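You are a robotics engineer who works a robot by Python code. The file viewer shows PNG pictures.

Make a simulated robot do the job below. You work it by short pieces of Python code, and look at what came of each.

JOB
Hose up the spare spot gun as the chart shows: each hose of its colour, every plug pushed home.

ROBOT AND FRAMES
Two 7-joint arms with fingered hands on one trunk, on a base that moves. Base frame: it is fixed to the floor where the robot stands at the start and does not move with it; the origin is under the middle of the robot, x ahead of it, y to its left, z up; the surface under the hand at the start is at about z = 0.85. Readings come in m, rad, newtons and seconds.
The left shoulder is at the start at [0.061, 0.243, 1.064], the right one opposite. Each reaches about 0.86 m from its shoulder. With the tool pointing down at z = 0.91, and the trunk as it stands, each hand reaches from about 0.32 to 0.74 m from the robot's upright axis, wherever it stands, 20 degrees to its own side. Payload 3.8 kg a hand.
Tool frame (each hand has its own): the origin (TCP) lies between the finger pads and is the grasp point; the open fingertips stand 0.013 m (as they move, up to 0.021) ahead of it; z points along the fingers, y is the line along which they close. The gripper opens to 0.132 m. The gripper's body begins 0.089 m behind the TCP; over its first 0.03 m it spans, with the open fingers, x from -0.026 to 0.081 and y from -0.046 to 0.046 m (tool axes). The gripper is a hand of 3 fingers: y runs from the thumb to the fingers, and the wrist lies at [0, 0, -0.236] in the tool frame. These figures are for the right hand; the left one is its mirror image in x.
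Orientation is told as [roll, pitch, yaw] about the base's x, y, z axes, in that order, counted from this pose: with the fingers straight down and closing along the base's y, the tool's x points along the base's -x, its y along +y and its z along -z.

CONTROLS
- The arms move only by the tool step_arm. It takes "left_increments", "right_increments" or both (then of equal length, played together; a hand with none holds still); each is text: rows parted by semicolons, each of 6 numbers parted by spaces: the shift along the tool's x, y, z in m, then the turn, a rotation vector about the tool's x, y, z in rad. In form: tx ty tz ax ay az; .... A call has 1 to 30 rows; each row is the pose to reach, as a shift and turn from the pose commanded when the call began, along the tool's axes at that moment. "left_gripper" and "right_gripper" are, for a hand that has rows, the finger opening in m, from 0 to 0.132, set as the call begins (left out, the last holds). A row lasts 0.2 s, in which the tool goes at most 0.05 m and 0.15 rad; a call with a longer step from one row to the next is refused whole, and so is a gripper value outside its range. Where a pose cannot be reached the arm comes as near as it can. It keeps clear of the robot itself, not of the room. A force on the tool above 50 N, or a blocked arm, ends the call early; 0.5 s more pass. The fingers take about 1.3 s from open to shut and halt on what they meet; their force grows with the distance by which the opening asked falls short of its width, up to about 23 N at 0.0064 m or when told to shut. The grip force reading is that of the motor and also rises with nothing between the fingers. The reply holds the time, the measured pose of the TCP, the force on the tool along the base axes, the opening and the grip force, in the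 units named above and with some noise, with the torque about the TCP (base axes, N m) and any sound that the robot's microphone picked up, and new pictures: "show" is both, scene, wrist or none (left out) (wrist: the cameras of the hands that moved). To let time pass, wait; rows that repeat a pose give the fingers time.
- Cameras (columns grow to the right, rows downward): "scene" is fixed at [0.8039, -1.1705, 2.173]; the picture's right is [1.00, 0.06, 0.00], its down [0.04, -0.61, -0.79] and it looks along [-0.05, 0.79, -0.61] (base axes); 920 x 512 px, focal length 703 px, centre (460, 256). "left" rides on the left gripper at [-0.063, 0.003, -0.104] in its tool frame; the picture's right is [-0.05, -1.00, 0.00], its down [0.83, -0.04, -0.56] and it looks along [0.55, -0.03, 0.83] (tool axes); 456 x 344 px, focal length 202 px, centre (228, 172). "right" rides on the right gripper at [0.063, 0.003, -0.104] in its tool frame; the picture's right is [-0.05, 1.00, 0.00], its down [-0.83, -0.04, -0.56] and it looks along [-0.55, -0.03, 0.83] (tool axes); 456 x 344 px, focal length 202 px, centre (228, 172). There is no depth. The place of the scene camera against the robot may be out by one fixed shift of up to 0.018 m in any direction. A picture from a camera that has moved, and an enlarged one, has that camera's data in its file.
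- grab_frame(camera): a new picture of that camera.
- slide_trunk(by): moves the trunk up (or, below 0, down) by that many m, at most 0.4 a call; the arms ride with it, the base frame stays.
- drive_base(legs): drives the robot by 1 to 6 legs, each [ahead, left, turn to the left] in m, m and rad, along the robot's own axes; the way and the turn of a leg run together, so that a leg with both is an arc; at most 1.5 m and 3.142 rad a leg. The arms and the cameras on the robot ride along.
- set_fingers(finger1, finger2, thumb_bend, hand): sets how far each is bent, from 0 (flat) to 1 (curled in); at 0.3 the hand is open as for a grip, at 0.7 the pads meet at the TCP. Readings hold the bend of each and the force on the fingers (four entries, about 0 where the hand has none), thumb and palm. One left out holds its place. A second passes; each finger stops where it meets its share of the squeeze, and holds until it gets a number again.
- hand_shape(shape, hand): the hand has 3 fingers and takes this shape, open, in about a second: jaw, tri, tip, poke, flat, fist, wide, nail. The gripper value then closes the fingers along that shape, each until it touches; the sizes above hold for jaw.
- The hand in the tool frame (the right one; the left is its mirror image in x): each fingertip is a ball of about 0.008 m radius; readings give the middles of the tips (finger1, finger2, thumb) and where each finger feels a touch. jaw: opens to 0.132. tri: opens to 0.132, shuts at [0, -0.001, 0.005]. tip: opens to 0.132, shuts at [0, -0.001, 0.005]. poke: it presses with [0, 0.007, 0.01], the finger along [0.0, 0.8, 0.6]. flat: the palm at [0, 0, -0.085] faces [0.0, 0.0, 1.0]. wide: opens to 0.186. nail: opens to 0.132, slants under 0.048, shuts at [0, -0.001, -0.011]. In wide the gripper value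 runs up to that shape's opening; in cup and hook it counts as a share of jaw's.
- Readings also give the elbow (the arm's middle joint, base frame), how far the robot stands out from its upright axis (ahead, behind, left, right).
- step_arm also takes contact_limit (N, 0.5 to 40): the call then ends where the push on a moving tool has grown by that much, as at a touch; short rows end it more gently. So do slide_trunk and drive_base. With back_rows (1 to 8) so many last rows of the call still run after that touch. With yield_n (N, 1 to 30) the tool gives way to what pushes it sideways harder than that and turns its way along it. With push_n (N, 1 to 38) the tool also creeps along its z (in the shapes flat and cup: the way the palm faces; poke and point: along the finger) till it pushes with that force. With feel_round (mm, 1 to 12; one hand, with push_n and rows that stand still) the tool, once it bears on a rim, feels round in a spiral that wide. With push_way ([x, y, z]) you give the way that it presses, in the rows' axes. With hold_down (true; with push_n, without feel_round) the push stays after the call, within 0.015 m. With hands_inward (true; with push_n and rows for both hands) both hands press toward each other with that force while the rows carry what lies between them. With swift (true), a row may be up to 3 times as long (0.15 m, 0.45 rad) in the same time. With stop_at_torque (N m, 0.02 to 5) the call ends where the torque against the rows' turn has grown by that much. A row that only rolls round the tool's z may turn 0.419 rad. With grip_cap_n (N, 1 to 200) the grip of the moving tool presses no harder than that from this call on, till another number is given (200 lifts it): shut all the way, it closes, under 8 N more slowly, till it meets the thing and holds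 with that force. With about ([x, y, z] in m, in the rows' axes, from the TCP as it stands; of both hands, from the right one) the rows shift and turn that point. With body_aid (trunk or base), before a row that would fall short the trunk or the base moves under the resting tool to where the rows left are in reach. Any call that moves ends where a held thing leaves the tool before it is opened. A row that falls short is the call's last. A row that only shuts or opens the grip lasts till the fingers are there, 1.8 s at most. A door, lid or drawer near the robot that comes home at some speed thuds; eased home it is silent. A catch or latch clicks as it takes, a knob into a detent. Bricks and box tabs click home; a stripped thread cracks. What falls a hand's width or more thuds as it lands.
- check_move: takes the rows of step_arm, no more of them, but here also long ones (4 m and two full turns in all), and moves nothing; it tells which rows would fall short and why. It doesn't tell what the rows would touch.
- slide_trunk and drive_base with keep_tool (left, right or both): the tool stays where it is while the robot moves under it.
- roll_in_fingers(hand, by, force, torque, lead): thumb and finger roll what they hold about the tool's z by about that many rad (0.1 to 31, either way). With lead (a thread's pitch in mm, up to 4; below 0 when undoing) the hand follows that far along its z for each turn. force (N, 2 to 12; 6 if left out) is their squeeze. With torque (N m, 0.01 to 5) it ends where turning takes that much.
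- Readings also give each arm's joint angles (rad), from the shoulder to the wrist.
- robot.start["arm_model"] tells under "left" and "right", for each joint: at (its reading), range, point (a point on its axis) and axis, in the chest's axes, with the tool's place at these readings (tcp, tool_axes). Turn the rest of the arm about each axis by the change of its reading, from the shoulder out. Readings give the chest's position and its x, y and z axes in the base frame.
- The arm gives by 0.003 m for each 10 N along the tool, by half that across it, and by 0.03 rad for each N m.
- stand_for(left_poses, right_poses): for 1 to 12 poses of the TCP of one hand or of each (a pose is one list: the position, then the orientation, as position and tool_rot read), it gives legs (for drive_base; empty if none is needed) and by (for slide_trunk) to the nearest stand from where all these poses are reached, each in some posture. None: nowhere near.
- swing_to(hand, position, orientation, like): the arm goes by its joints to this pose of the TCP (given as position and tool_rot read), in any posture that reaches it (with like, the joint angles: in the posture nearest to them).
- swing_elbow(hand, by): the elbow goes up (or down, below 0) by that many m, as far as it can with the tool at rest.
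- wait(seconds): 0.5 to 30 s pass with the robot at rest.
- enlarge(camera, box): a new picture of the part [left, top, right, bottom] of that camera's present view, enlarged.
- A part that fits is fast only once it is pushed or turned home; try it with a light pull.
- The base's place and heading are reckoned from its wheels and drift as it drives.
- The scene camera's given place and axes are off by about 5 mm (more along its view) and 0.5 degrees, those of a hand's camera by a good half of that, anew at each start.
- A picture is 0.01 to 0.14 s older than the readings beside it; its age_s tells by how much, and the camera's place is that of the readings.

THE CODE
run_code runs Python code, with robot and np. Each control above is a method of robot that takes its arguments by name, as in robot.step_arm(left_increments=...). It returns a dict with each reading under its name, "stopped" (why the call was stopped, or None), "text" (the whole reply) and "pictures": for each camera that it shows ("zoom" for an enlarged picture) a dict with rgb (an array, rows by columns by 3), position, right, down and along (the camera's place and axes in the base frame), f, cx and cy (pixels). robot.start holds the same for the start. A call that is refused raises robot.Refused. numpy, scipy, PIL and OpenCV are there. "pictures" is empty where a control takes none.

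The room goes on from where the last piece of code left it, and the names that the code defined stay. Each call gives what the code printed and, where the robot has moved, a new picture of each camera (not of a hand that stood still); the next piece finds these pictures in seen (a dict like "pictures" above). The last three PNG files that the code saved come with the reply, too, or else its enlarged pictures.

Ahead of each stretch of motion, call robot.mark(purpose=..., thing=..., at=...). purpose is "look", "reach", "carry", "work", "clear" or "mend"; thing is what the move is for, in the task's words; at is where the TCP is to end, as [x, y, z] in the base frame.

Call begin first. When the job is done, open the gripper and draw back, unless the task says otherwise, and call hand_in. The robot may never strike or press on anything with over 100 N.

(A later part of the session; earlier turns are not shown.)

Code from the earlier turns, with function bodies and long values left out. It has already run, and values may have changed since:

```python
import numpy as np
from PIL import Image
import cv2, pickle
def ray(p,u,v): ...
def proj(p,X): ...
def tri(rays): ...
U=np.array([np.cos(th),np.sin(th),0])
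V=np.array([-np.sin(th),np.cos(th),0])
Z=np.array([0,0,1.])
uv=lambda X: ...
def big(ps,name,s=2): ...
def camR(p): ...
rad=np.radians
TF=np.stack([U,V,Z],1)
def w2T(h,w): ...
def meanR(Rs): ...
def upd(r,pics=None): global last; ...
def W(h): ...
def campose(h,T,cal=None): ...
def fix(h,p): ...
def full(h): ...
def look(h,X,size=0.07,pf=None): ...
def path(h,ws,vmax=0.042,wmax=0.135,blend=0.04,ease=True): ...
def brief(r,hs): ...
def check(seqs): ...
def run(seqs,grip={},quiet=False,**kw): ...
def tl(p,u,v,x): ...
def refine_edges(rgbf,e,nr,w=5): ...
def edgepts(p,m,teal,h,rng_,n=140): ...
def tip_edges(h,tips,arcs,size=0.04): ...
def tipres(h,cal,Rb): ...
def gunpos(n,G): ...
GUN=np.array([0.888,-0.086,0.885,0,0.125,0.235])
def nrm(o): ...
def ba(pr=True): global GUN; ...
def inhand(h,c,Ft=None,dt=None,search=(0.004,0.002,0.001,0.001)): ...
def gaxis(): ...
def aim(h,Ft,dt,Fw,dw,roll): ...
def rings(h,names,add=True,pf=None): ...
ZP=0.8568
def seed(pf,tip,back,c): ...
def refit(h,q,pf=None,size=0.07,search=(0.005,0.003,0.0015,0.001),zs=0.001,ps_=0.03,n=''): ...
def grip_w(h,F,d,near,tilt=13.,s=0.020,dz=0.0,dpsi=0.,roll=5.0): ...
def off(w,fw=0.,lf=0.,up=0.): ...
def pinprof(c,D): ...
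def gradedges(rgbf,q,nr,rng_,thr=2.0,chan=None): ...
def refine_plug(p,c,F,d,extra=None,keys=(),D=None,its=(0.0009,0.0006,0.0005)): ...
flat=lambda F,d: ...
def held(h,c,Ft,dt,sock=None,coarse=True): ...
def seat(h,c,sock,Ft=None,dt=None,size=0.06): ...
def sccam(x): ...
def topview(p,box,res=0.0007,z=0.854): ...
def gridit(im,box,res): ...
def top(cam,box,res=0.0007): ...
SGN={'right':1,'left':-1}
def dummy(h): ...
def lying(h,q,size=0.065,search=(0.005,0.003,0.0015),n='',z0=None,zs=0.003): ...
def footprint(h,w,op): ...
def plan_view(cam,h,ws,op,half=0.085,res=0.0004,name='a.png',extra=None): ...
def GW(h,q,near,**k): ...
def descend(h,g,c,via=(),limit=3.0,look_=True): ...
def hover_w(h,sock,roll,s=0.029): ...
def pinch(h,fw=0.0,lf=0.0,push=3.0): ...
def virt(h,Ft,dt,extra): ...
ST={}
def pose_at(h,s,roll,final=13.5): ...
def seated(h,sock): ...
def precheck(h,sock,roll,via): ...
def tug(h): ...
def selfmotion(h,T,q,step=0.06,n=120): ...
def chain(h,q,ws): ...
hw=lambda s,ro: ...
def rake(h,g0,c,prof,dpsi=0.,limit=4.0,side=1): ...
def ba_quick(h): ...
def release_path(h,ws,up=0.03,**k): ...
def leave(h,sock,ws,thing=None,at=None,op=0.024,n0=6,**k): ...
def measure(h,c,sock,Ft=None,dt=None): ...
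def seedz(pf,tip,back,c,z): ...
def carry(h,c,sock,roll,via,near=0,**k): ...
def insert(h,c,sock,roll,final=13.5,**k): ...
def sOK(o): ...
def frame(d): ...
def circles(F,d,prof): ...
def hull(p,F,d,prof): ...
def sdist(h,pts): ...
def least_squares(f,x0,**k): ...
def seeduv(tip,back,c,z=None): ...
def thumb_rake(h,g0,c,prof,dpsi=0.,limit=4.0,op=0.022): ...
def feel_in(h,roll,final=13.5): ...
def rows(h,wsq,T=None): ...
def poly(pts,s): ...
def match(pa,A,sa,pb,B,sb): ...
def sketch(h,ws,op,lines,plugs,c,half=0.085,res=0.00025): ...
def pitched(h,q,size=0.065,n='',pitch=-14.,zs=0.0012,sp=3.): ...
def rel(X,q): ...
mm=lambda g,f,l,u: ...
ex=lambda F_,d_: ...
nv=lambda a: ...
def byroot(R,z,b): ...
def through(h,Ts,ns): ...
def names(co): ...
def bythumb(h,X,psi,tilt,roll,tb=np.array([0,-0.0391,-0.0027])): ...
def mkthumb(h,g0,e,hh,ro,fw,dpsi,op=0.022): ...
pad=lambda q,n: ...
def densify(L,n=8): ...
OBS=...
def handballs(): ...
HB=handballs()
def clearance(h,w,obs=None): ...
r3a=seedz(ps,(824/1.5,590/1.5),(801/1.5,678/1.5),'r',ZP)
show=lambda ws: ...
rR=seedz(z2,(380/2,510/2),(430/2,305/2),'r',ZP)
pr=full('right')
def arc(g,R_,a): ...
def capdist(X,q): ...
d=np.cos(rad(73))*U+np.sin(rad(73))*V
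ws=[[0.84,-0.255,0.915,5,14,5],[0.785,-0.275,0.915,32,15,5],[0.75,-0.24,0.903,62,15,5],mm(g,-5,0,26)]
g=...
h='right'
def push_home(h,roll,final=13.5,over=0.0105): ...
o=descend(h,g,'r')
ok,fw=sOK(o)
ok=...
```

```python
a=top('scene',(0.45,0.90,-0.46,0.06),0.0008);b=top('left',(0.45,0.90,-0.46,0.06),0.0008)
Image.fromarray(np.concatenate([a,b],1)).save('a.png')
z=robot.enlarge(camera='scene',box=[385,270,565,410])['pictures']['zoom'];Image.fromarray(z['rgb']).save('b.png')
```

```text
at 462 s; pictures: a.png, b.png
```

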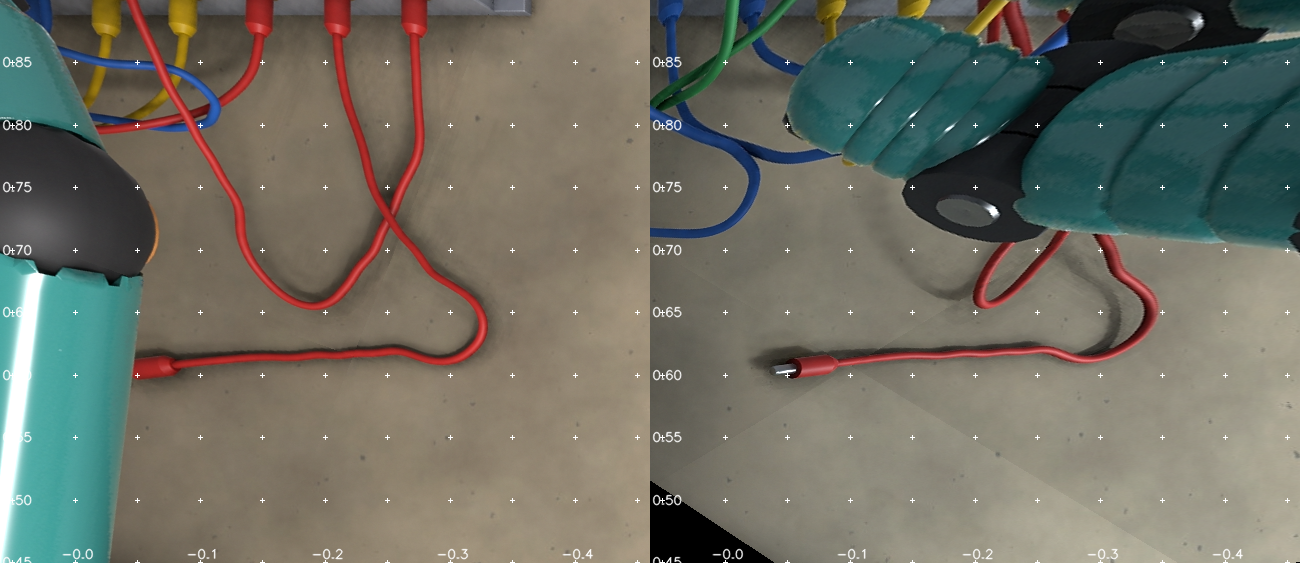

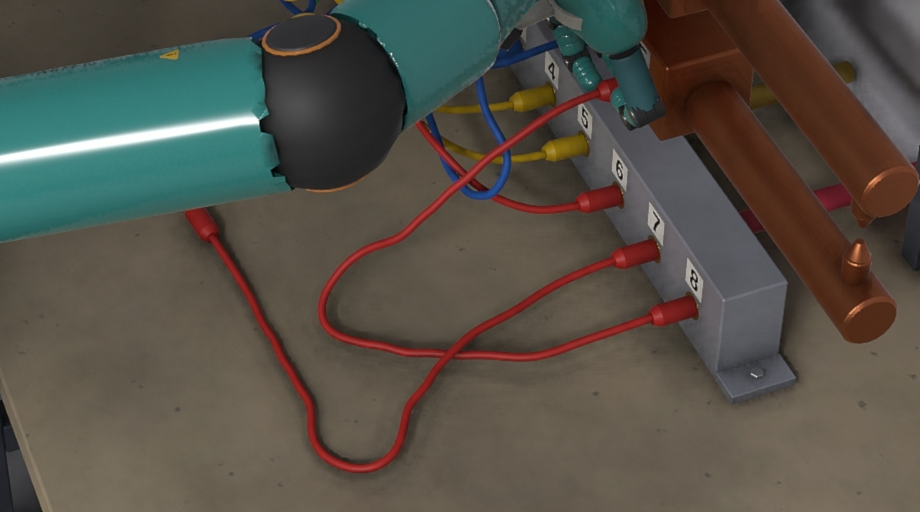

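```python
h='right'
from scipy.interpolate import interp1d
def dens(P_,n=60):
    P_=np.array(P_,float);s=np.r_[0,np.cumsum(np.linalg.norm(np.diff(P_,axis=0),axis=1))];return interp1d(s,P_,axis=0)(np.linspace(0,s[-1],n))
OBS['rF']=dens([[0.853,-0.197,1.009],[0.80,-0.197,0.995],[0.75,-0.195,0.965],[0.70,-0.195,0.925],[0.665,-0.195,0.89],[0.653,-0.205,0.865],[0.72,-0.255,0.853]])
d=np.cos(rad(97))*U+np.sin(rad(97))*V
rR.update(F=0.604*U-0.053*V+ZP*Z,d=d)
o=lying('left',rR,0.08,n='rR',zs=0.0004);big(o['vis'],'a.png',1)
g=GW(h,rR,97);print(g)
ws=[[0.843,-0.222,1.042,5,14,5],[0.76,-0.245,1.045,22,15,5],[0.625,-0.19,1.0,62,15,5],[0.60,-0.10,0.925,91,15,5],mm(g,-5,0,26)]
q=release_path(h,ws)
for w in list(q[3:])+[g]:print(np.round(w,3),{k:v for k,v in clearance(h,w).items() if v[0]<30})
print(check({h:q})['text'][:300])
```

```text
rR F uvz [ 0.6051 -0.051   0.8565] yaw_t 97.1 pitch -0.5 (113, 55, 3, 'sd z 0.4 pitch 0.5')
[ 0.6057 -0.0694  0.8498 97.0503 15.      5.    ]
[ 0.868 -0.196  1.019  2.745 14.412  5.234] {'blu': (29, (0.012, 0.042, -0.02)), 'b3': (22, (0, 0.018, -0.11)), 'rF': (13, (0.012, 0.019, -0.011))}
[ 0.849 -0.216  1.039  4.789 14.247  5.063] {'b3': (25, (0.012, 0.055, -0.045))}
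[ 0.814 -0.231  1.043 11.653 14.391  5.   ] {}
[ 0.778 -0.24   1.044 19.046 14.808  5.   ] {}
[ 0.748 -0.239  1.04  26.447 14.997  5.   ] {}
[ 0.723 -0.229  1.032 33.852 15.     5.   ] {}
[ 0.698 -0.219  1.023 41.257 15.     5.   ] {}
[ 0.673 -0.208  1.015 48.662 15.     5.   ] {}
[ 0.648 -0.198  1.007 56.067 15.     5.   ] {}
[ 0.629 -0.184  0.995 63.471 15.     5.   ] {}
[ 0.62  -0.162  0.977 70.876 15.     5.   ] {}
[ 0.614 -0.139  0.958 78.281 15.     5.   ] {}
[ 0.608 -0.116  0.939 85.686 15.     5.   ] {}
[ 0.605 -0.093  0.911 92.572 15.     5.   ] {}
[ 0.608 -0.08   0.887 95.613 15.     5.   ] {'r1': (22, (0, -0.043, -0.019))}
[ 0.609 -0.074  0.876 97.05  15.     5.   ] {'r1': (13, (0, -0.043, -0.019))}
[ 0.606 -0.069  0.85  97.05  15.     5.   ] {'r1': (2, (0, -0.058, -0.048))}
every row is in reach
right fingertips at the last pose, as now bent (base frame): [[0.58, 0.175, 0.885], [0.567, 0.194, 0.89], [0.595, 0.198, 0.886]]
at 462 s; pictures: scene, a.png
```

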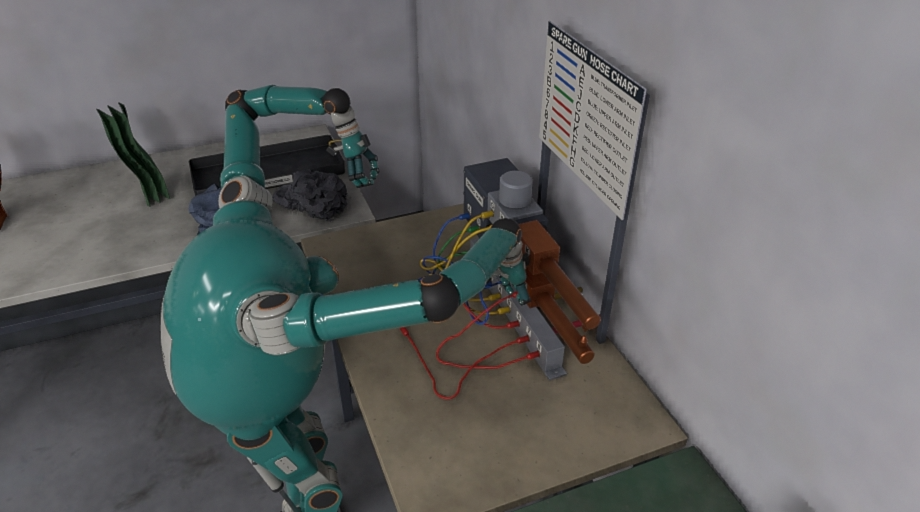

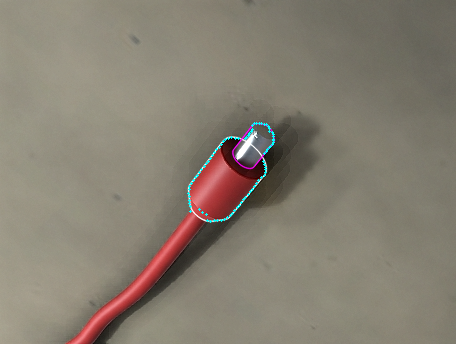

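```python
for k,L in OBS.items():
    i=L[:,0].argmin();print(k,len(L),np.round(L[i],3))
pl=full('left');im=cv2.resize(pl['rgb'],None,fx=3,fy=3,interpolation=cv2.INTER_CUBIC)
p_,M_=w2T('right',g)
for c,r_ in HB:
    X=p_+M_@(np.array(c)*[SGN['right'],1,1]);a=proj(pl,X[None])[0]*3;dd=(X-pl['position'])@pl['along']
    cv2.circle(im,(int(a[0]),int(a[1])),int(3*pl['f']*r_/dd),(255,255,255),1,cv2.LINE_AA)
for k,L in OBS.items():
    a=proj(pl,L@TF.T)*3
    for x in a[::3]:cv2.circle(im,(int(x[0]),int(x[1])),2,(255,0,255),-1)
Image.fromarray(im).save('a.png')
```

```text
yel 80 [0.684 0.019 0.991]
blu 80 [ 0.676 -0.009  1.013]
grn 40 [0.735 0.12  0.885]
b3 104 [ 0.771 -0.138  0.9  ]
r1 96 [ 0.672 -0.057  0.873]
rF 60 [ 0.654 -0.204  0.867]
at 462 s; pictures: a.png
```

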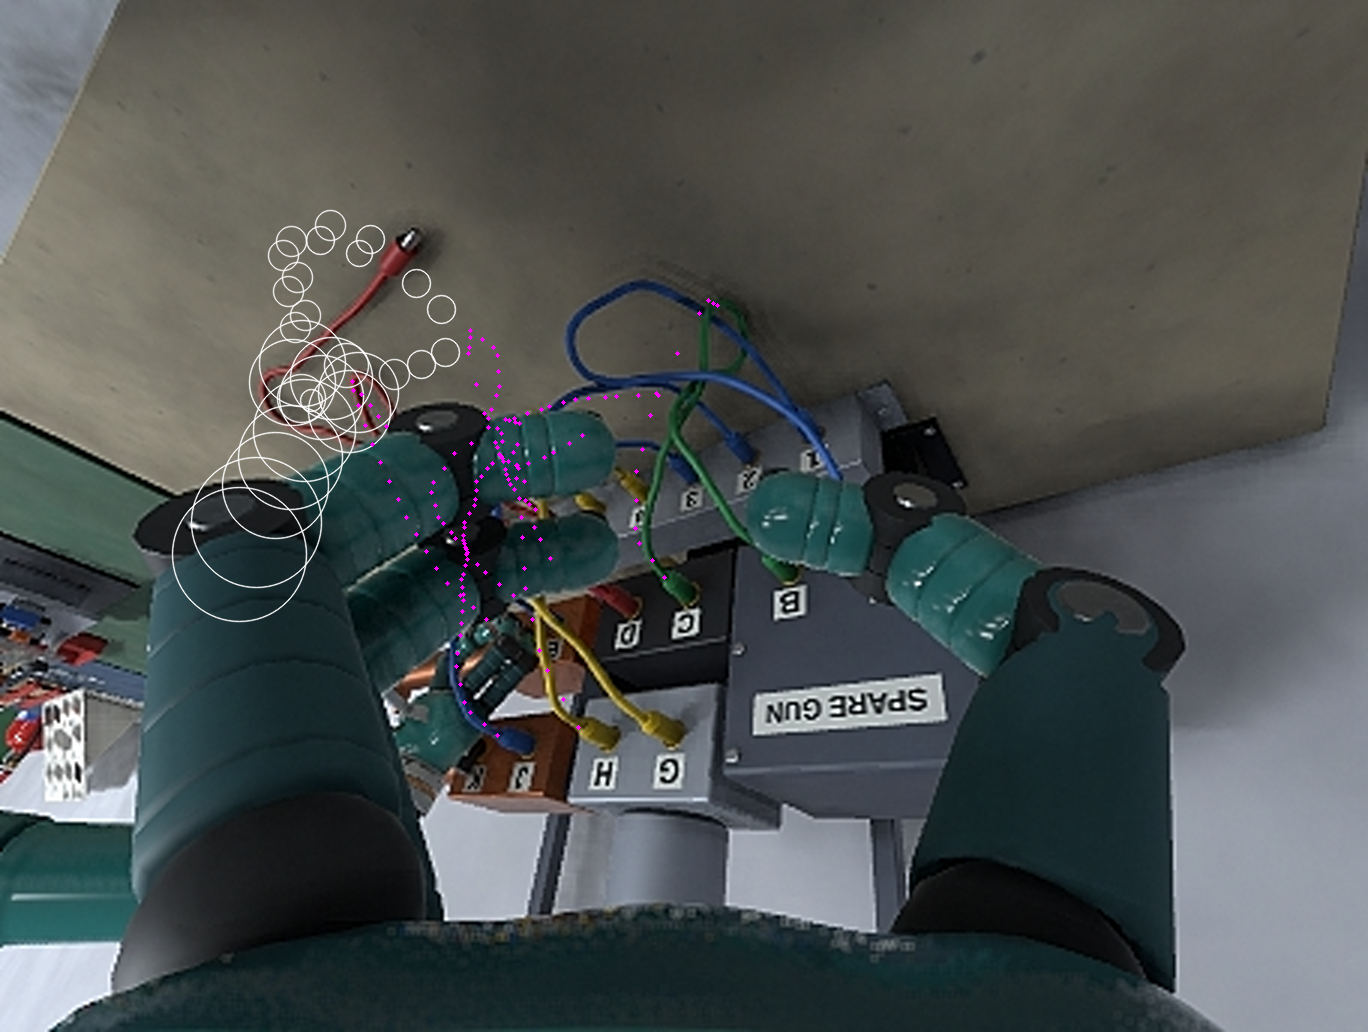

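```python
h='right'
del OBS['r1']
ps=fix('scene',seen['scene'])
YL=[]
for a_,b_ in [((433,278),(279,293)),((427,264),(272,290))]:
    X,e=tri([ray(ps,*a_),ray(pr,*b_)]);print(np.round(uv(X),3),e);YL.append(uv(X))
OBS['yl']=np.array([y+0.018*np.array([np.cos(t),np.sin(t),0]) for y in YL for t in np.linspace(0,6.3,12)])
q=release_path(h,ws);mn=99
for w in list(q[3:])+[g]:mn=min(mn,clearance(h,w)['yl'][0])
print(mn)
if mn>8 and leave(h,'F',ws,thing='free plug of the red hose from socket 7',at=g,op=0.023):
    o=lying(h,rR,0.07,n='rR',zs=0.002)
    g=GW(h,rR,97);print(g)
    plan_view(h,h,[g],0.023,half=0.085,extra=o['vis'][0])
    print(hover_w(h,'K',5))
```

```text
[ 0.691 -0.048  1.002] [np.float64(0.005585773866610845), np.float64(0.0055857738666106336)]
[0.717 0.034 0.981] [np.float64(0.007976164465300079), np.float64(0.00797616446530018)]
25
t=465.7 right w= [ 0.6057 -0.0761  0.8737 97.124  14.6021  5.2334] F(uvz) [ 0.4 -0.8  0.7] width 0.0217 grip 0.2 fing [0.0, 0.0, 0.1, 0.0, 0.0, 0.0]
   >> None ["right joints allow a turn about the tool's z of: [5.585, -1.047]"]
rR F uvz [ 0.6048 -0.0498  0.8568] yaw_t 97.0 pitch 1.3 (129, 46, 9, 'sd z 0.3 pitch 0.4')
[ 0.6054 -0.0682  0.8498 96.9518 15.      5.    ]
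[ 0.8398 -0.1944  1.1151  3.174  11.2484  5.    ]
at 466 s; pictures: scene, right, a.png
```

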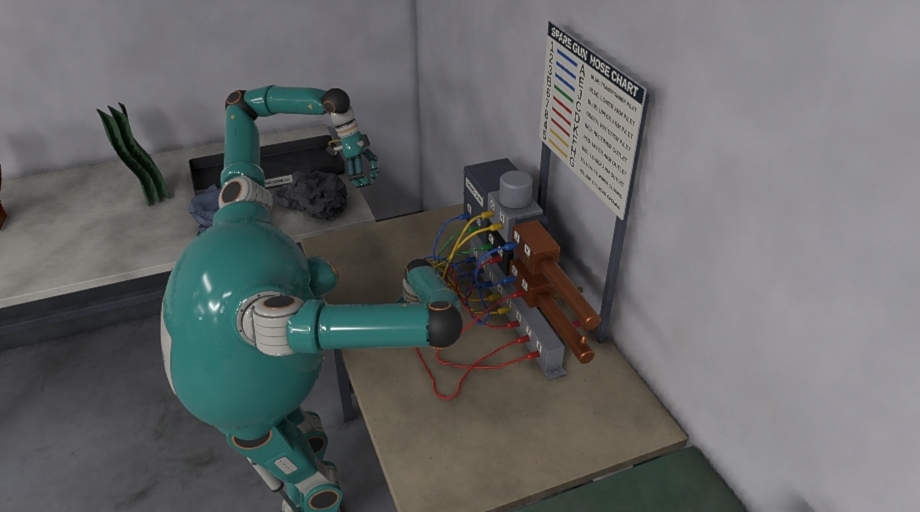

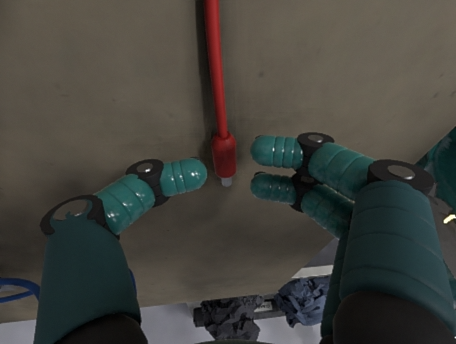

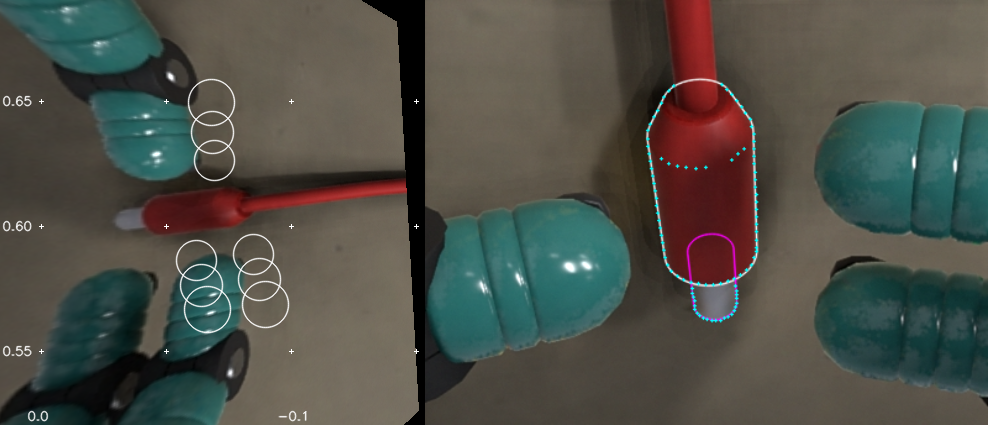

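```python
h='right'
mk=lambda w0:[mm(w0,0,0,14),[0.60,-0.08,0.935,91,15,5],[0.625,-0.16,1.045,60,15,5],[0.73,-0.235,1.12,25,13,5],[0.82,-0.218,1.127,7,12,5]]
via=mk(g);ok=precheck(h,'K',5,[g]+via)
q=path(h,[np.array(v,float) for v in via]+[hover_w(h,'K',5)],blend=0.03)
cl=min(min(v[0] for v in clearance(h,w).values()) for w in q);print('clearance',cl)
ok=ok and cl>8
if ok:
    robot.mark(purpose='reach',thing='free plug of the red hose from socket 7',at=list(w2T(h,g)[0]))
    o=descend(h,g,'r');ok,fw=sOK(o);print(ok,fw)
    ok=ok and pinch(h,fw)
    if ok:ok=carry(h,'r','K',5,mk(W(h)),blend=0.03) and insert(h,'r','K',5)
print(ok)
```

```text
every row is in reach
clearance 15
t=468.6 right w= [ 0.6071 -0.0662  0.8494 97.1771 15.1192  5.0005] F(uvz) [0.6 0.5 1.4] width 0.0232 grip 0.1 fing [1.3, 0.0, 0.0, 0.1, 0.2, 0.0]
   >> stopped in row 10 (right hand): the force on the tool changed by as much as was asked; the commanded pose now lies on the row's line, as far along as the tool got ['right_touch: [[0.0158, 0.014, -0.0034], -, -]', "right joints allow a turn about the tool's z of: [5.585, -1.047]", "stopped in row 10 (right hand): the force on the tool changed by as much as was asked; the commanded pose now lies on the row's line, as far along as the tool got"]
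   height over plan -0.4 mm
held F uvz [ 0.6037 -0.0499  0.8562] yaw_t 97.0 pitch 1.2 (129, 39, 11, 'sd z 0.2 pitch 0.3')
   in tool [-0.0177  0.0019 -0.0021] tilt 13.9 yaw -0.1
   s=19.7
True -0.0010409494589554008
t=469.7 right w= [ 0.6082 -0.0683  0.8487 97.1251 15.0582  5.0444] F(uvz) [-1.  -1.   0.8] width 0.012 grip 22.7 fing [5.5, 6.5, 0.0, 0.0, 10.9, 0.0]
   >> None ['left_mean force: [-0.07, 0.3, 0.43]', 'right_mean force: [-1.05, -0.46, 3.25]', 'right_touch: [[0.0113, 0.0071, -0.009], [-0.0115, 0.0071, -0.0072], [-0.0009, -0.0073, -0.0089]]', "right joints allow a turn about the tool's z of: [5.585, -1.047]"]
t=473.8 right w= [ 0.8362 -0.1947  1.1152  2.7146 11.6024  5.2686] F(uvz) [-0.4 -0.   0.1] width 0.0093 grip 16.0 fing [5.5, 6.1, 0.0, 0.0, 11.3, 0.0]
   >> None ['right_touch: [[0.0087, 0.0054, -0.0108], [-0.0108, 0.0061, -0.0085], [-0.0005, -0.0081, -0.0096]]', "right joints allow a turn about the tool's z of: [4.189, -2.094]"]
held F uvz [ 0.8573 -0.1972  1.1198] yaw_t -0.6 pitch 2.2 (60, 44, 11, 'sd z 0.4 pitch 0.4')
   in tool [-0.0215 -0.0031 -0.0006] tilt 9.1 yaw -3.1
   ring off(vz mm) [-1.3 -0.2] r 0.01055 q 0.88
   tip-socket (uvz mm) [-16.2   0.6   1.3]
t=476.4 right w= [ 0.8569 -0.196   1.1151  3.441  11.4077  4.825 ] F(uvz) [-6.   0.3 -0.1] width 0.0089 grip 22.6 fing [10.0, 9.3, 0.0, 0.0, 18.0, 0.1]
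   >> stopped in row 7 (right hand): the force on the tool changed by as much as was asked; the commanded pose now lies on the row's line, as far along as the tool got ['right_touch: [[0.0081, 0.0056, -0.0095], [-0.0115, 0.0059, -0.0076], [-0.0017, -0.0085, -0.0089]]', "right joints allow a turn about the tool's z of: [4.189, -2.094]", "stopped in row 7 (right hand): the force on the tool changed by as much as was asked; the commanded pose now lies on the row's line, as far along as the tool got"]
   body 11.5 mm from the ring
held F uvz [ 0.8773 -0.198   1.1195] yaw_t 0.8 pitch 0.6 (34, 41, 10, 'sd z 0.9 pitch 0.7')
   in tool [-0.0208 -0.0028 -0.0006] tilt 10.6 yaw -2.6
   ring off(vz mm) [-1.2 -0. ] r 0.01043 q 0.63
   tip-socket (uvz mm) [3.9 0.  0.3]
RESULT False
False
at 476 s; pictures: scene, right, a.png
```

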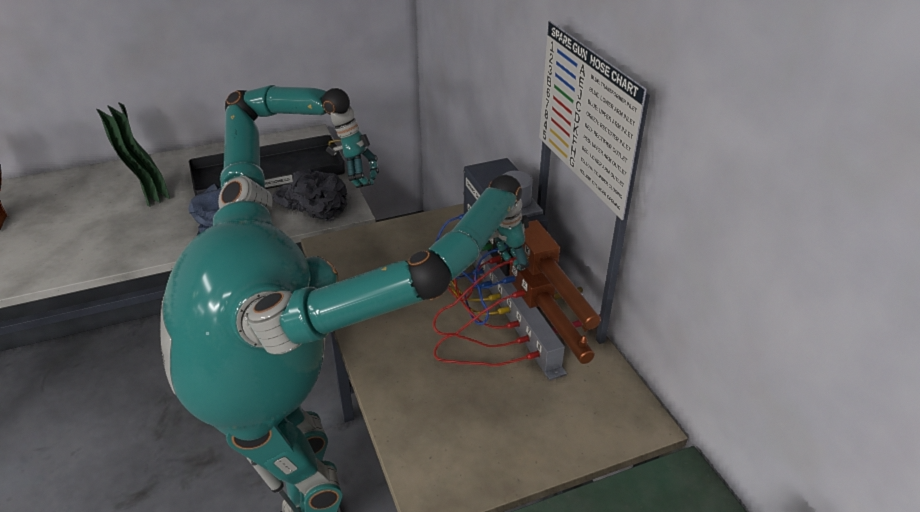

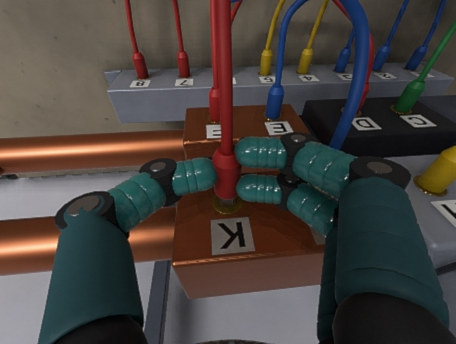

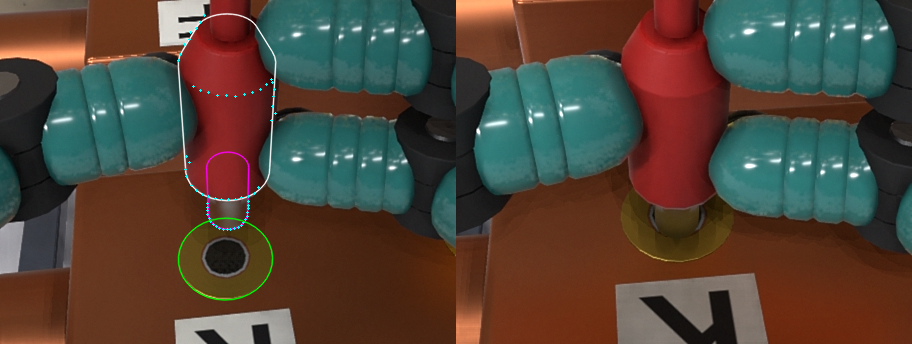

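```python
h='right'
robot.mark(purpose='work',thing='push plug home in socket K',at=list(gunpos('K',GUN)-0.019*U))
ST['s']=0.012;w0=W(h);base=pose_at(h,ST['s'],5)
q=np.array([w0+pose_at(h,s,5)-base for s in(0.009,0.007,0.0045,0.002,0,-0.002,-0.004,-0.006,-0.0075,-0.009,-0.0105)])
r=run({h:q},contact_limit=19.0);ST['snap']='snap' in r['text'] or 'click' in r['text']
ok=ST['snap'] and tug(h)
ST['vis']=[];seated(h,'K');big(ST['vis'],'a.png',2);print(ok)
```

```text
t=477.9 right w= [ 0.8577 -0.1955  1.114   3.7458 12.8137  4.5816] F(uvz) [-8.3 -0.2 -2.1] width 0.0087 grip 23.2 fing [11.8, 9.2, 0.0, 0.1, 19.0, 0.1]
   >> stopped in row 5 (right hand): the force on the tool changed by as much as was asked; the commanded pose now lies on the row's line, as far along as the tool got ['right_touch: [[0.0093, 0.0078, -0.0104], [-0.0121, 0.0059, -0.007], [-0.0012, -0.0078, -0.009]]', "right joints allow a turn about the tool's z of: [4.014, -2.094]", "stopped in row 5 (right hand): the force on the tool changed by as much as was asked; the commanded pose now lies on the row's line, as far along as the tool got"]
False
at 478 s; pictures: scene, a.png
```

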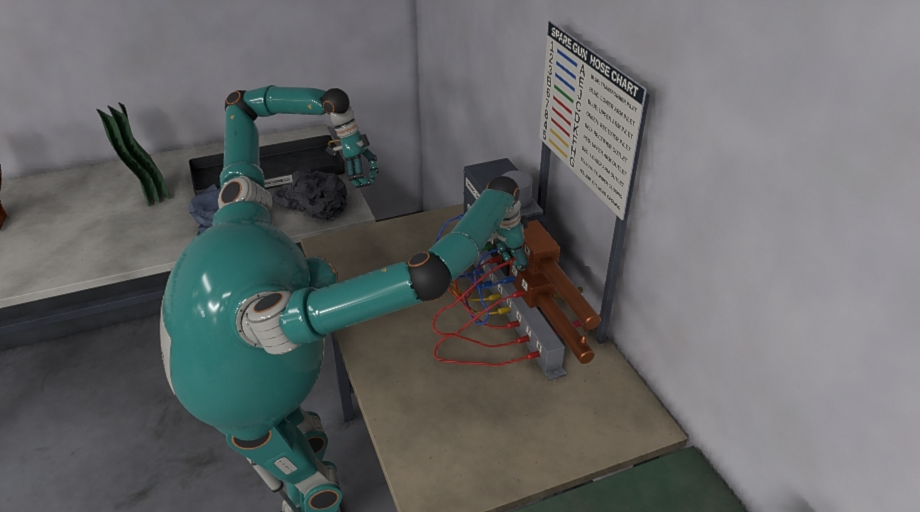

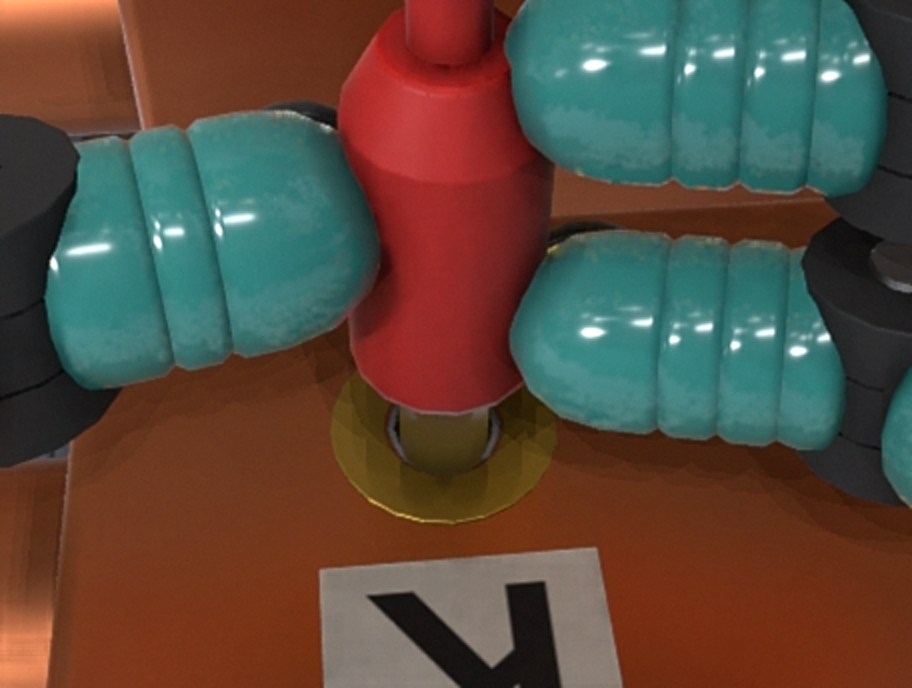

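```python
K_=gunpos('K',GUN)
ps=fix('scene',seen['scene']);a=proj(ps,K_[None])[0]
z=robot.enlarge(camera='scene',box=[a[0]-30,a[1]-18,a[0]+30,a[1]+18])['pictures']['zoom']
zl=look('left',K_-0.01*U,0.07)
Image.fromarray(np.clip(z['rgb']*1.3,0,255).astype(np.uint8)).save('b.png')
zr=look('right',K_,0.03)
big([np.clip(zl['rgb']*1.4,0,255).astype(np.uint8),np.clip(zr['rgb']*1.6,0,255).astype(np.uint8)],'a.png',2)
```

```text
at 478 s; pictures: b.png, a.png
```

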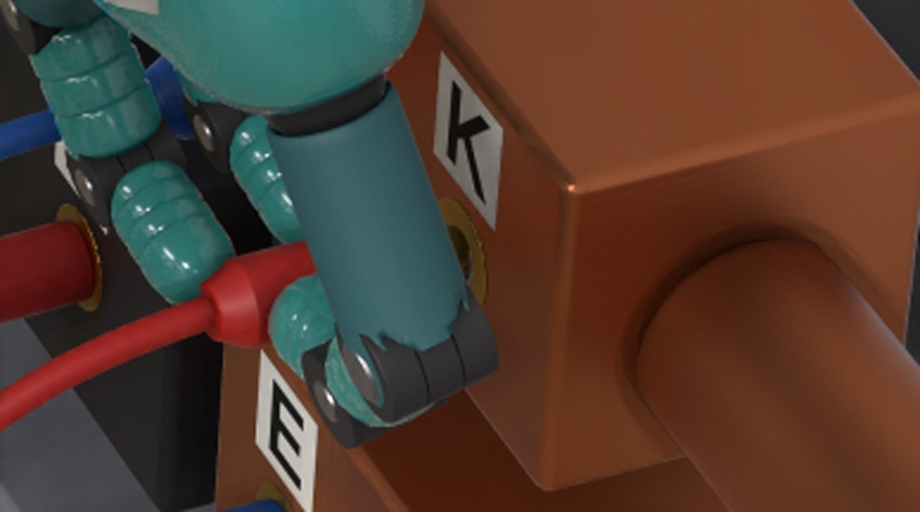

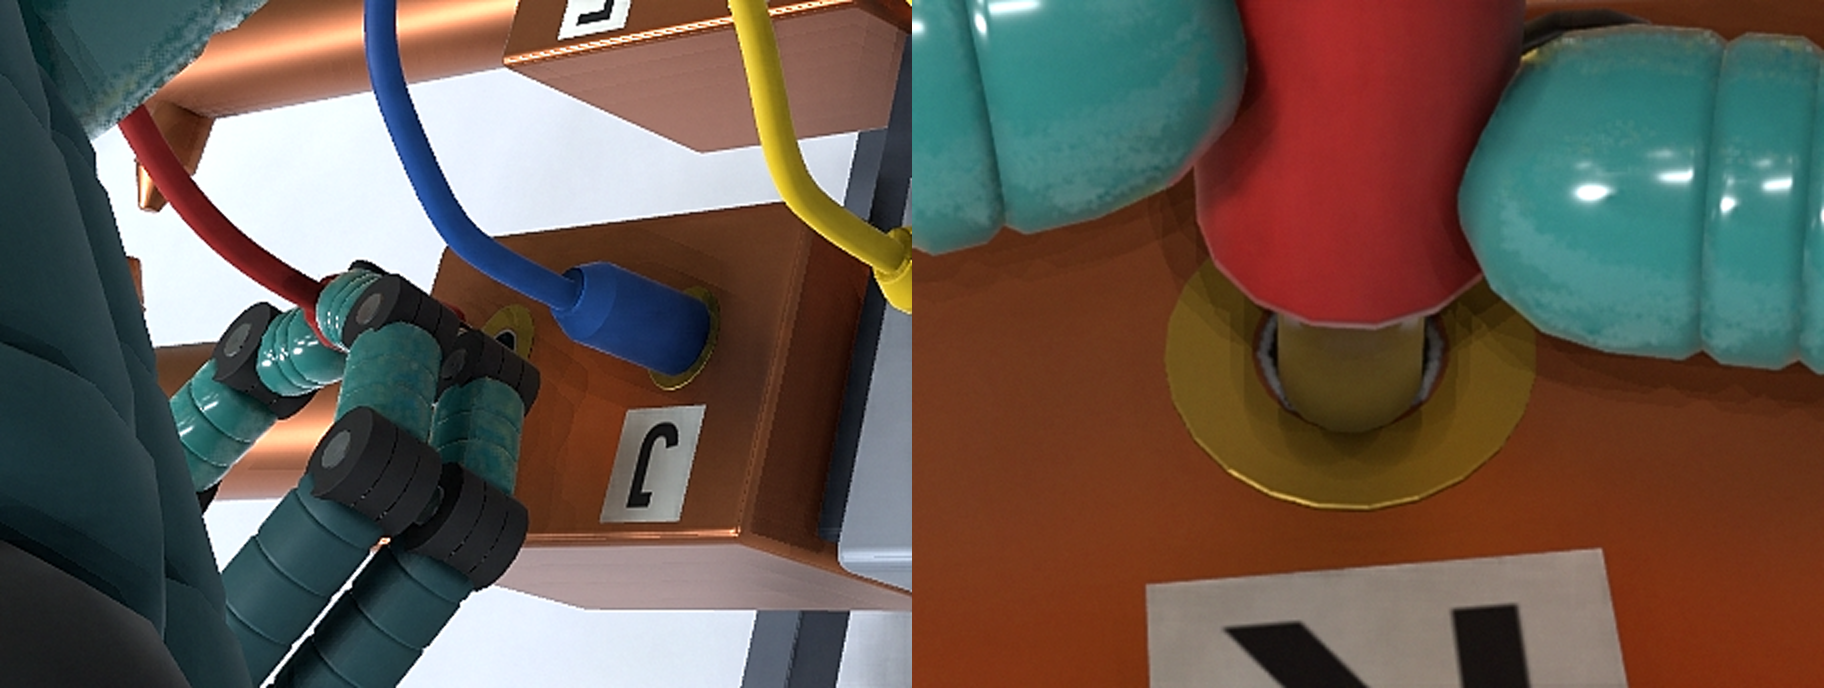

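```python
h='right'
robot.mark(purpose='mend',thing='plug into socket K',at=list(gunpos('K',GUN)-0.019*U))
w0=W(h);b=np.array([w0[0],-0.1957,w0[2]-0.0034,3.4,12.8,4.8])
q=np.array([w0-[0.005,0,0,0,0,0],b+[-0.005,0,0,0,0,0]]+[b+[d,0,0,0,0,0] for d in(-0.003,-0.001,0.0015,0.004,0.006,0.008)])
r=run({h:q},contact_limit=14.0);adv=W(h)[0]-w0[0];print('advance mm',adv*1000)
ok=adv>0.0035
if ok:
    robot.mark(purpose='work',thing='push plug home in socket K',at=list(gunpos('K',GUN)-0.019*U))
    w1=W(h);q=np.array([np.r_[u_,w1[1],w1[2]-0.0002,w1[3],13.4,w1[5]] for u_ in np.arange(w1[0]+0.004,0.8845,0.002)])
    r=run({h:q},contact_limit=23.0);ST['snap']='snap' in r['text'] or 'click' in r['text']
    ok=ST['snap'] and tug(h)
ST['vis']=[];seated(h,'K');big(ST['vis'],'a.png',2);print(ok)
```

```text
t=480.1 right w= [ 0.8579 -0.1955  1.111   2.7879 13.272   5.0451] F(uvz) [-6.  -0.8 -1.2] width 0.0089 grip 22.9 fing [10.6, 11.0, 0.0, 0.0, 20.2, 0.0]
   >> stopped in row 7 (right hand): the force on the tool changed by as much as was asked; the commanded pose now lies on the row's line, as far along as the tool got ['right_touch: [[0.01, 0.0067, -0.0112], [-0.0114, 0.0052, -0.0071], [-0.0026, -0.0082, -0.0085]]', "right joints allow a turn about the tool's z of: [4.014, -2.094]", "stopped in row 7 (right hand): the force on the tool changed by as much as was asked; the commanded pose now lies on the row's line, as far along as the tool got"]
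advance mm 0.11257934327113528
False
at 480 s; pictures: scene, a.png
```

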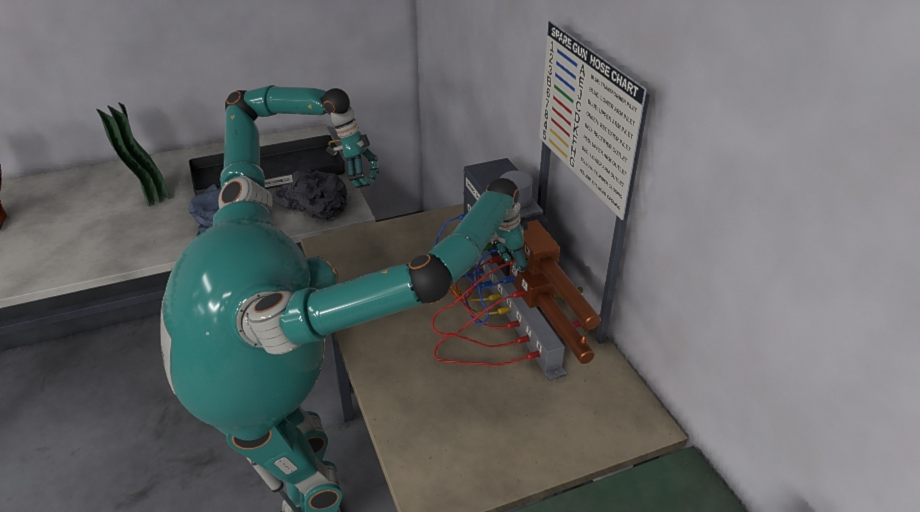

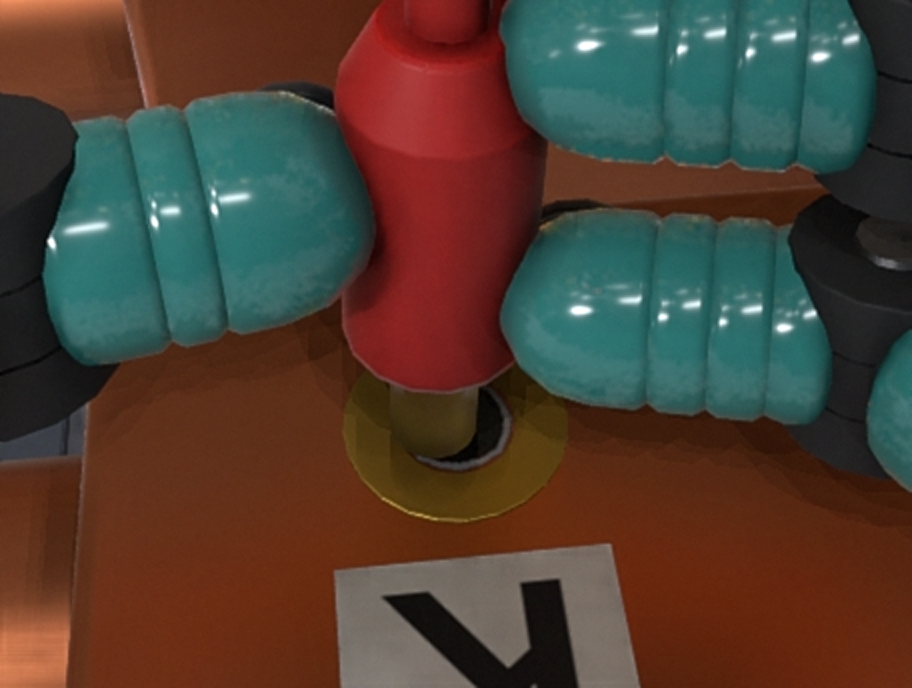

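```python
h='right'
robot.mark(purpose='mend',thing='plug into socket K',at=list(gunpos('K',GUN)-0.019*U))
w0=W(h);b=w0+[0,0.0019,0.0001,0,0,0]
q=np.array([w0+[-0.005,0.0008,0,0,0,0],b+[-0.005,0,0,0,0,0]]+[b+[d,0,0,0,0,0] for d in(-0.0035,-0.002,0.0,0.002,0.004,0.006,0.008)])
r=run({h:q},contact_limit=12.0);adv=W(h)[0]-w0[0];print('advance mm',adv*1000)
ok=adv>0.003
if ok:
    robot.mark(purpose='work',thing='push plug home in socket K',at=list(gunpos('K',GUN)-0.019*U))
    w1=W(h);q=np.array([np.r_[u_,w1[1],w1[2]-0.0002,w1[3],13.4,w1[5]] for u_ in np.arange(w1[0]+0.004,0.8855,0.002)])
    r=run({h:q},contact_limit=23.0);ST['snap']='snap' in r['text'] or 'click' in r['text']
    ok=ST['snap'] and tug(h)
ST['vis']=[];seated(h,'K');big(ST['vis'],'a.png',2);print(ok)
```

```text
t=482.3 right w= [ 0.8657 -0.1945  1.1116  2.8577 13.112   4.9822] F(uvz) [-3.6 -0.9 -0.1] width 0.0089 grip 22.4 fing [9.3, 9.3, 0.0, 0.0, 17.6, 0.0]
   >> None ['right_touch: [[0.0083, 0.0076, -0.0108], [-0.0108, 0.0058, -0.0072], [-0.0019, -0.0088, -0.0089]]', "right joints allow a turn about the tool's z of: [4.014, -2.094]"]
advance mm 7.8390113863903155
t=484.8 right w= [ 0.8736 -0.1948  1.1129  3.2962 13.2167  5.0631] F(uvz) [-10.2  -0.2   0.8] width 0.0088 grip 23.0 fing [11.2, 11.2, 0.1, 0.0, 21.1, 0.0]
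   >> stopped in row 8 (right hand): the force on the tool changed by as much as was asked; the commanded pose now lies on the row's line, as far along as the tool got ['right_touch: [[0.0092, 0.0075, -0.011], [-0.0117, 0.0062, -0.0057], [-0.0021, -0.0081, -0.0087]]', "right joints allow a turn about the tool's z of: [4.014, -2.094]", 'heard: snap', "stopped in row 8 (right hand): the force on the tool changed by as much as was asked; the commanded pose now lies on the row's line, as far along as the tool got"]
t=485.8 right w= [ 0.873  -0.1953  1.1121  3.2723 13.2246  5.1328] F(uvz) [ 4.2  0.8 -0.5] width 0.0088 grip 23.0 fing [8.3, 10.1, 0.0, 0.0, 16.9, 0.0]
   >> None ['left_mean force: [-0.14, 0.31, -0.36]', 'right_mean force: [3.25, 2.78, -0.26]', 'right_touch: [[0.009, 0.0069, -0.0109], [-0.0121, 0.0063, -0.0058], [-0.0026, -0.0072, -0.0075]]', "right joints allow a turn about the tool's z of: [4.014, -2.094]"]
   pull 4.1 N, hand came back 0.7 mm
True
at 486 s; pictures: scene, right, a.png
```

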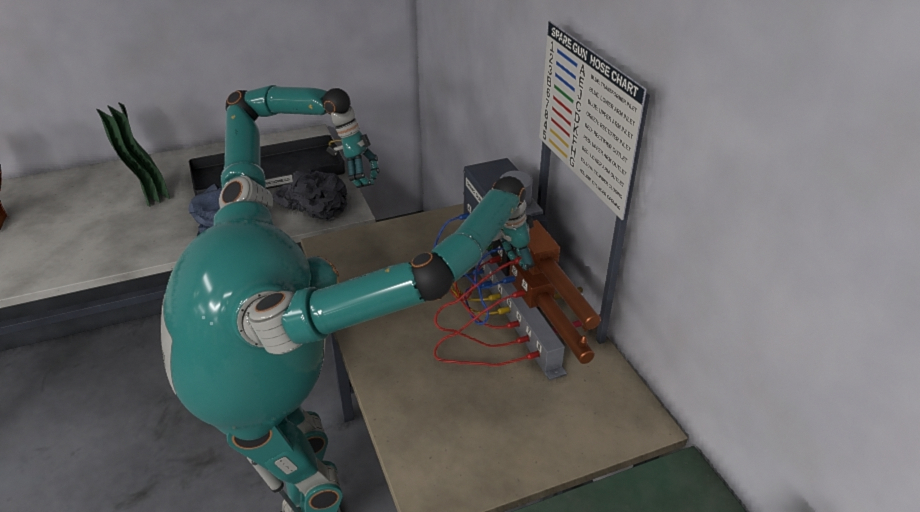

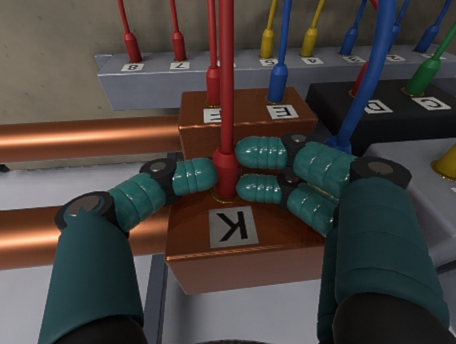

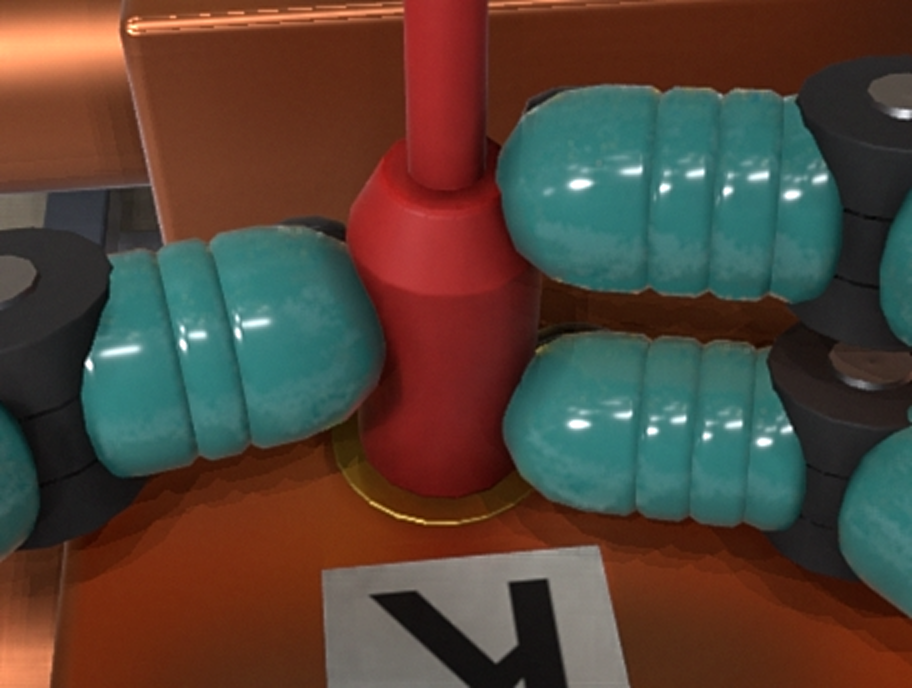

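```python
h='right'
ws=[[0.84,-0.225,1.16,6,14,5],[0.72,-0.33,1.15,28,17,5],[0.59,-0.42,1.08,52,20,5]]
print(leave(h,'K',ws,op=0.024))
z=robot.enlarge(camera='scene',box=[410,190,610,385])['pictures']['zoom'];Image.fromarray(z['rgb']).save('b.png')
```

```text
t=489.3 right w= [ 0.5899 -0.4187  1.0767 51.7362 20.3226  4.6971] F(uvz) [ 1.  -0.5  0. ] width 0.0246 grip 0.0 fing [0.1, 0.0, 0.0, 0.1, 0.1, 0.1]
   >> None ["right joints allow a turn about the tool's z of: [5.061, -0.873]"]
True
at 489 s; pictures: scene, right, b.png
```

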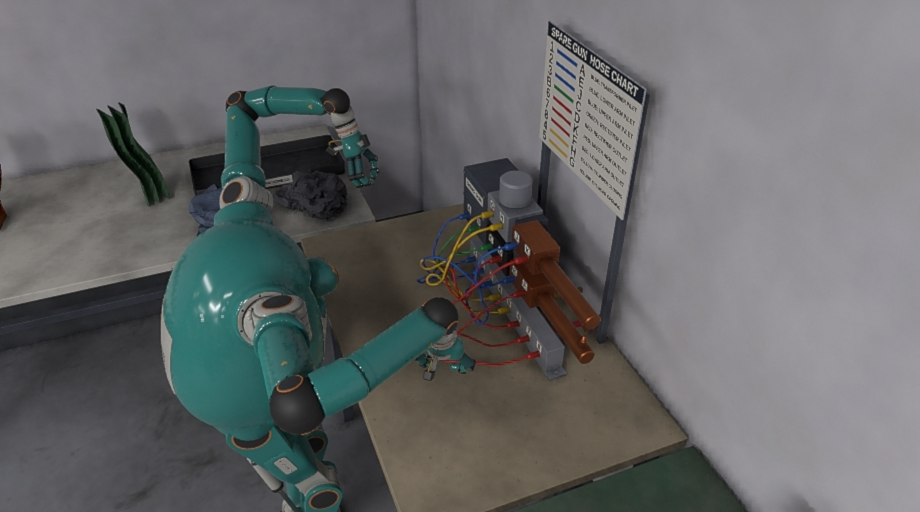

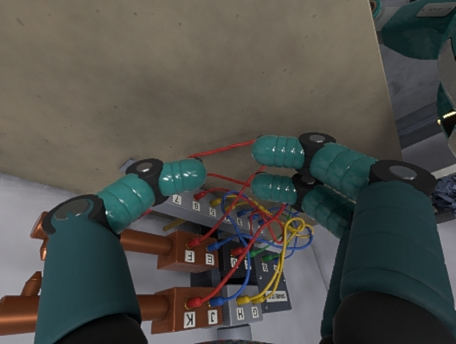

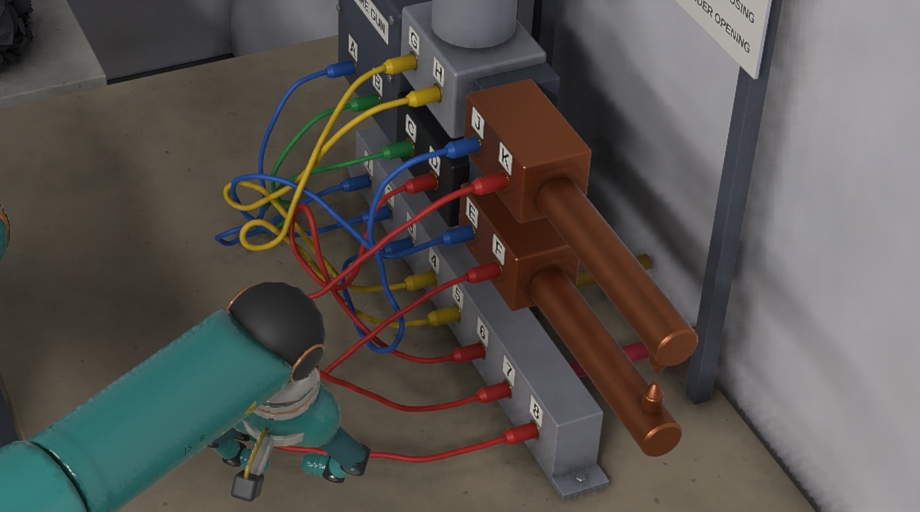

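```python
ps=fix('scene',seen['scene']);tiles=[]
for s_ in '12345678ABCDEFGHJK':
    X=gunpos(s_,GUN)-0.008*U;a=proj(ps,X[None])[0]
    z=robot.enlarge(camera='scene',box=[a[0]-20,a[1]-14,a[0]+20,a[1]+10])['pictures']['zoom']['rgb']
    H_,W_=z.shape[:2];z=cv2.resize(np.clip(z[:,W_//2-300:W_//2+300]*1.5,0,255).astype(np.uint8),(300,256),interpolation=cv2.INTER_AREA)
    cv2.putText(z,s_,(5,30),cv2.FONT_HERSHEY_SIMPLEX,1,(255,255,255),2);tiles.append(z)
Image.fromarray(np.concatenate([np.concatenate(tiles[i:i+6],1) for i in(0,6,12)],0)).save('a.png')
z=robot.enlarge(camera='scene',box=[520,15,680,225])['pictures']['zoom'];Image.fromarray(z['rgb']).save('b.png')
zs=[np.clip(look('left',gunpos(s_,GUN)-0.01*U,0.075)['rgb']*1.6,0,255).astype(np.uint8)[::-1,::-1] for s_ in '123']
big(zs,'c.png',1.3)
```

```text
at 489 s; pictures: a.png, b.png, c.png
```

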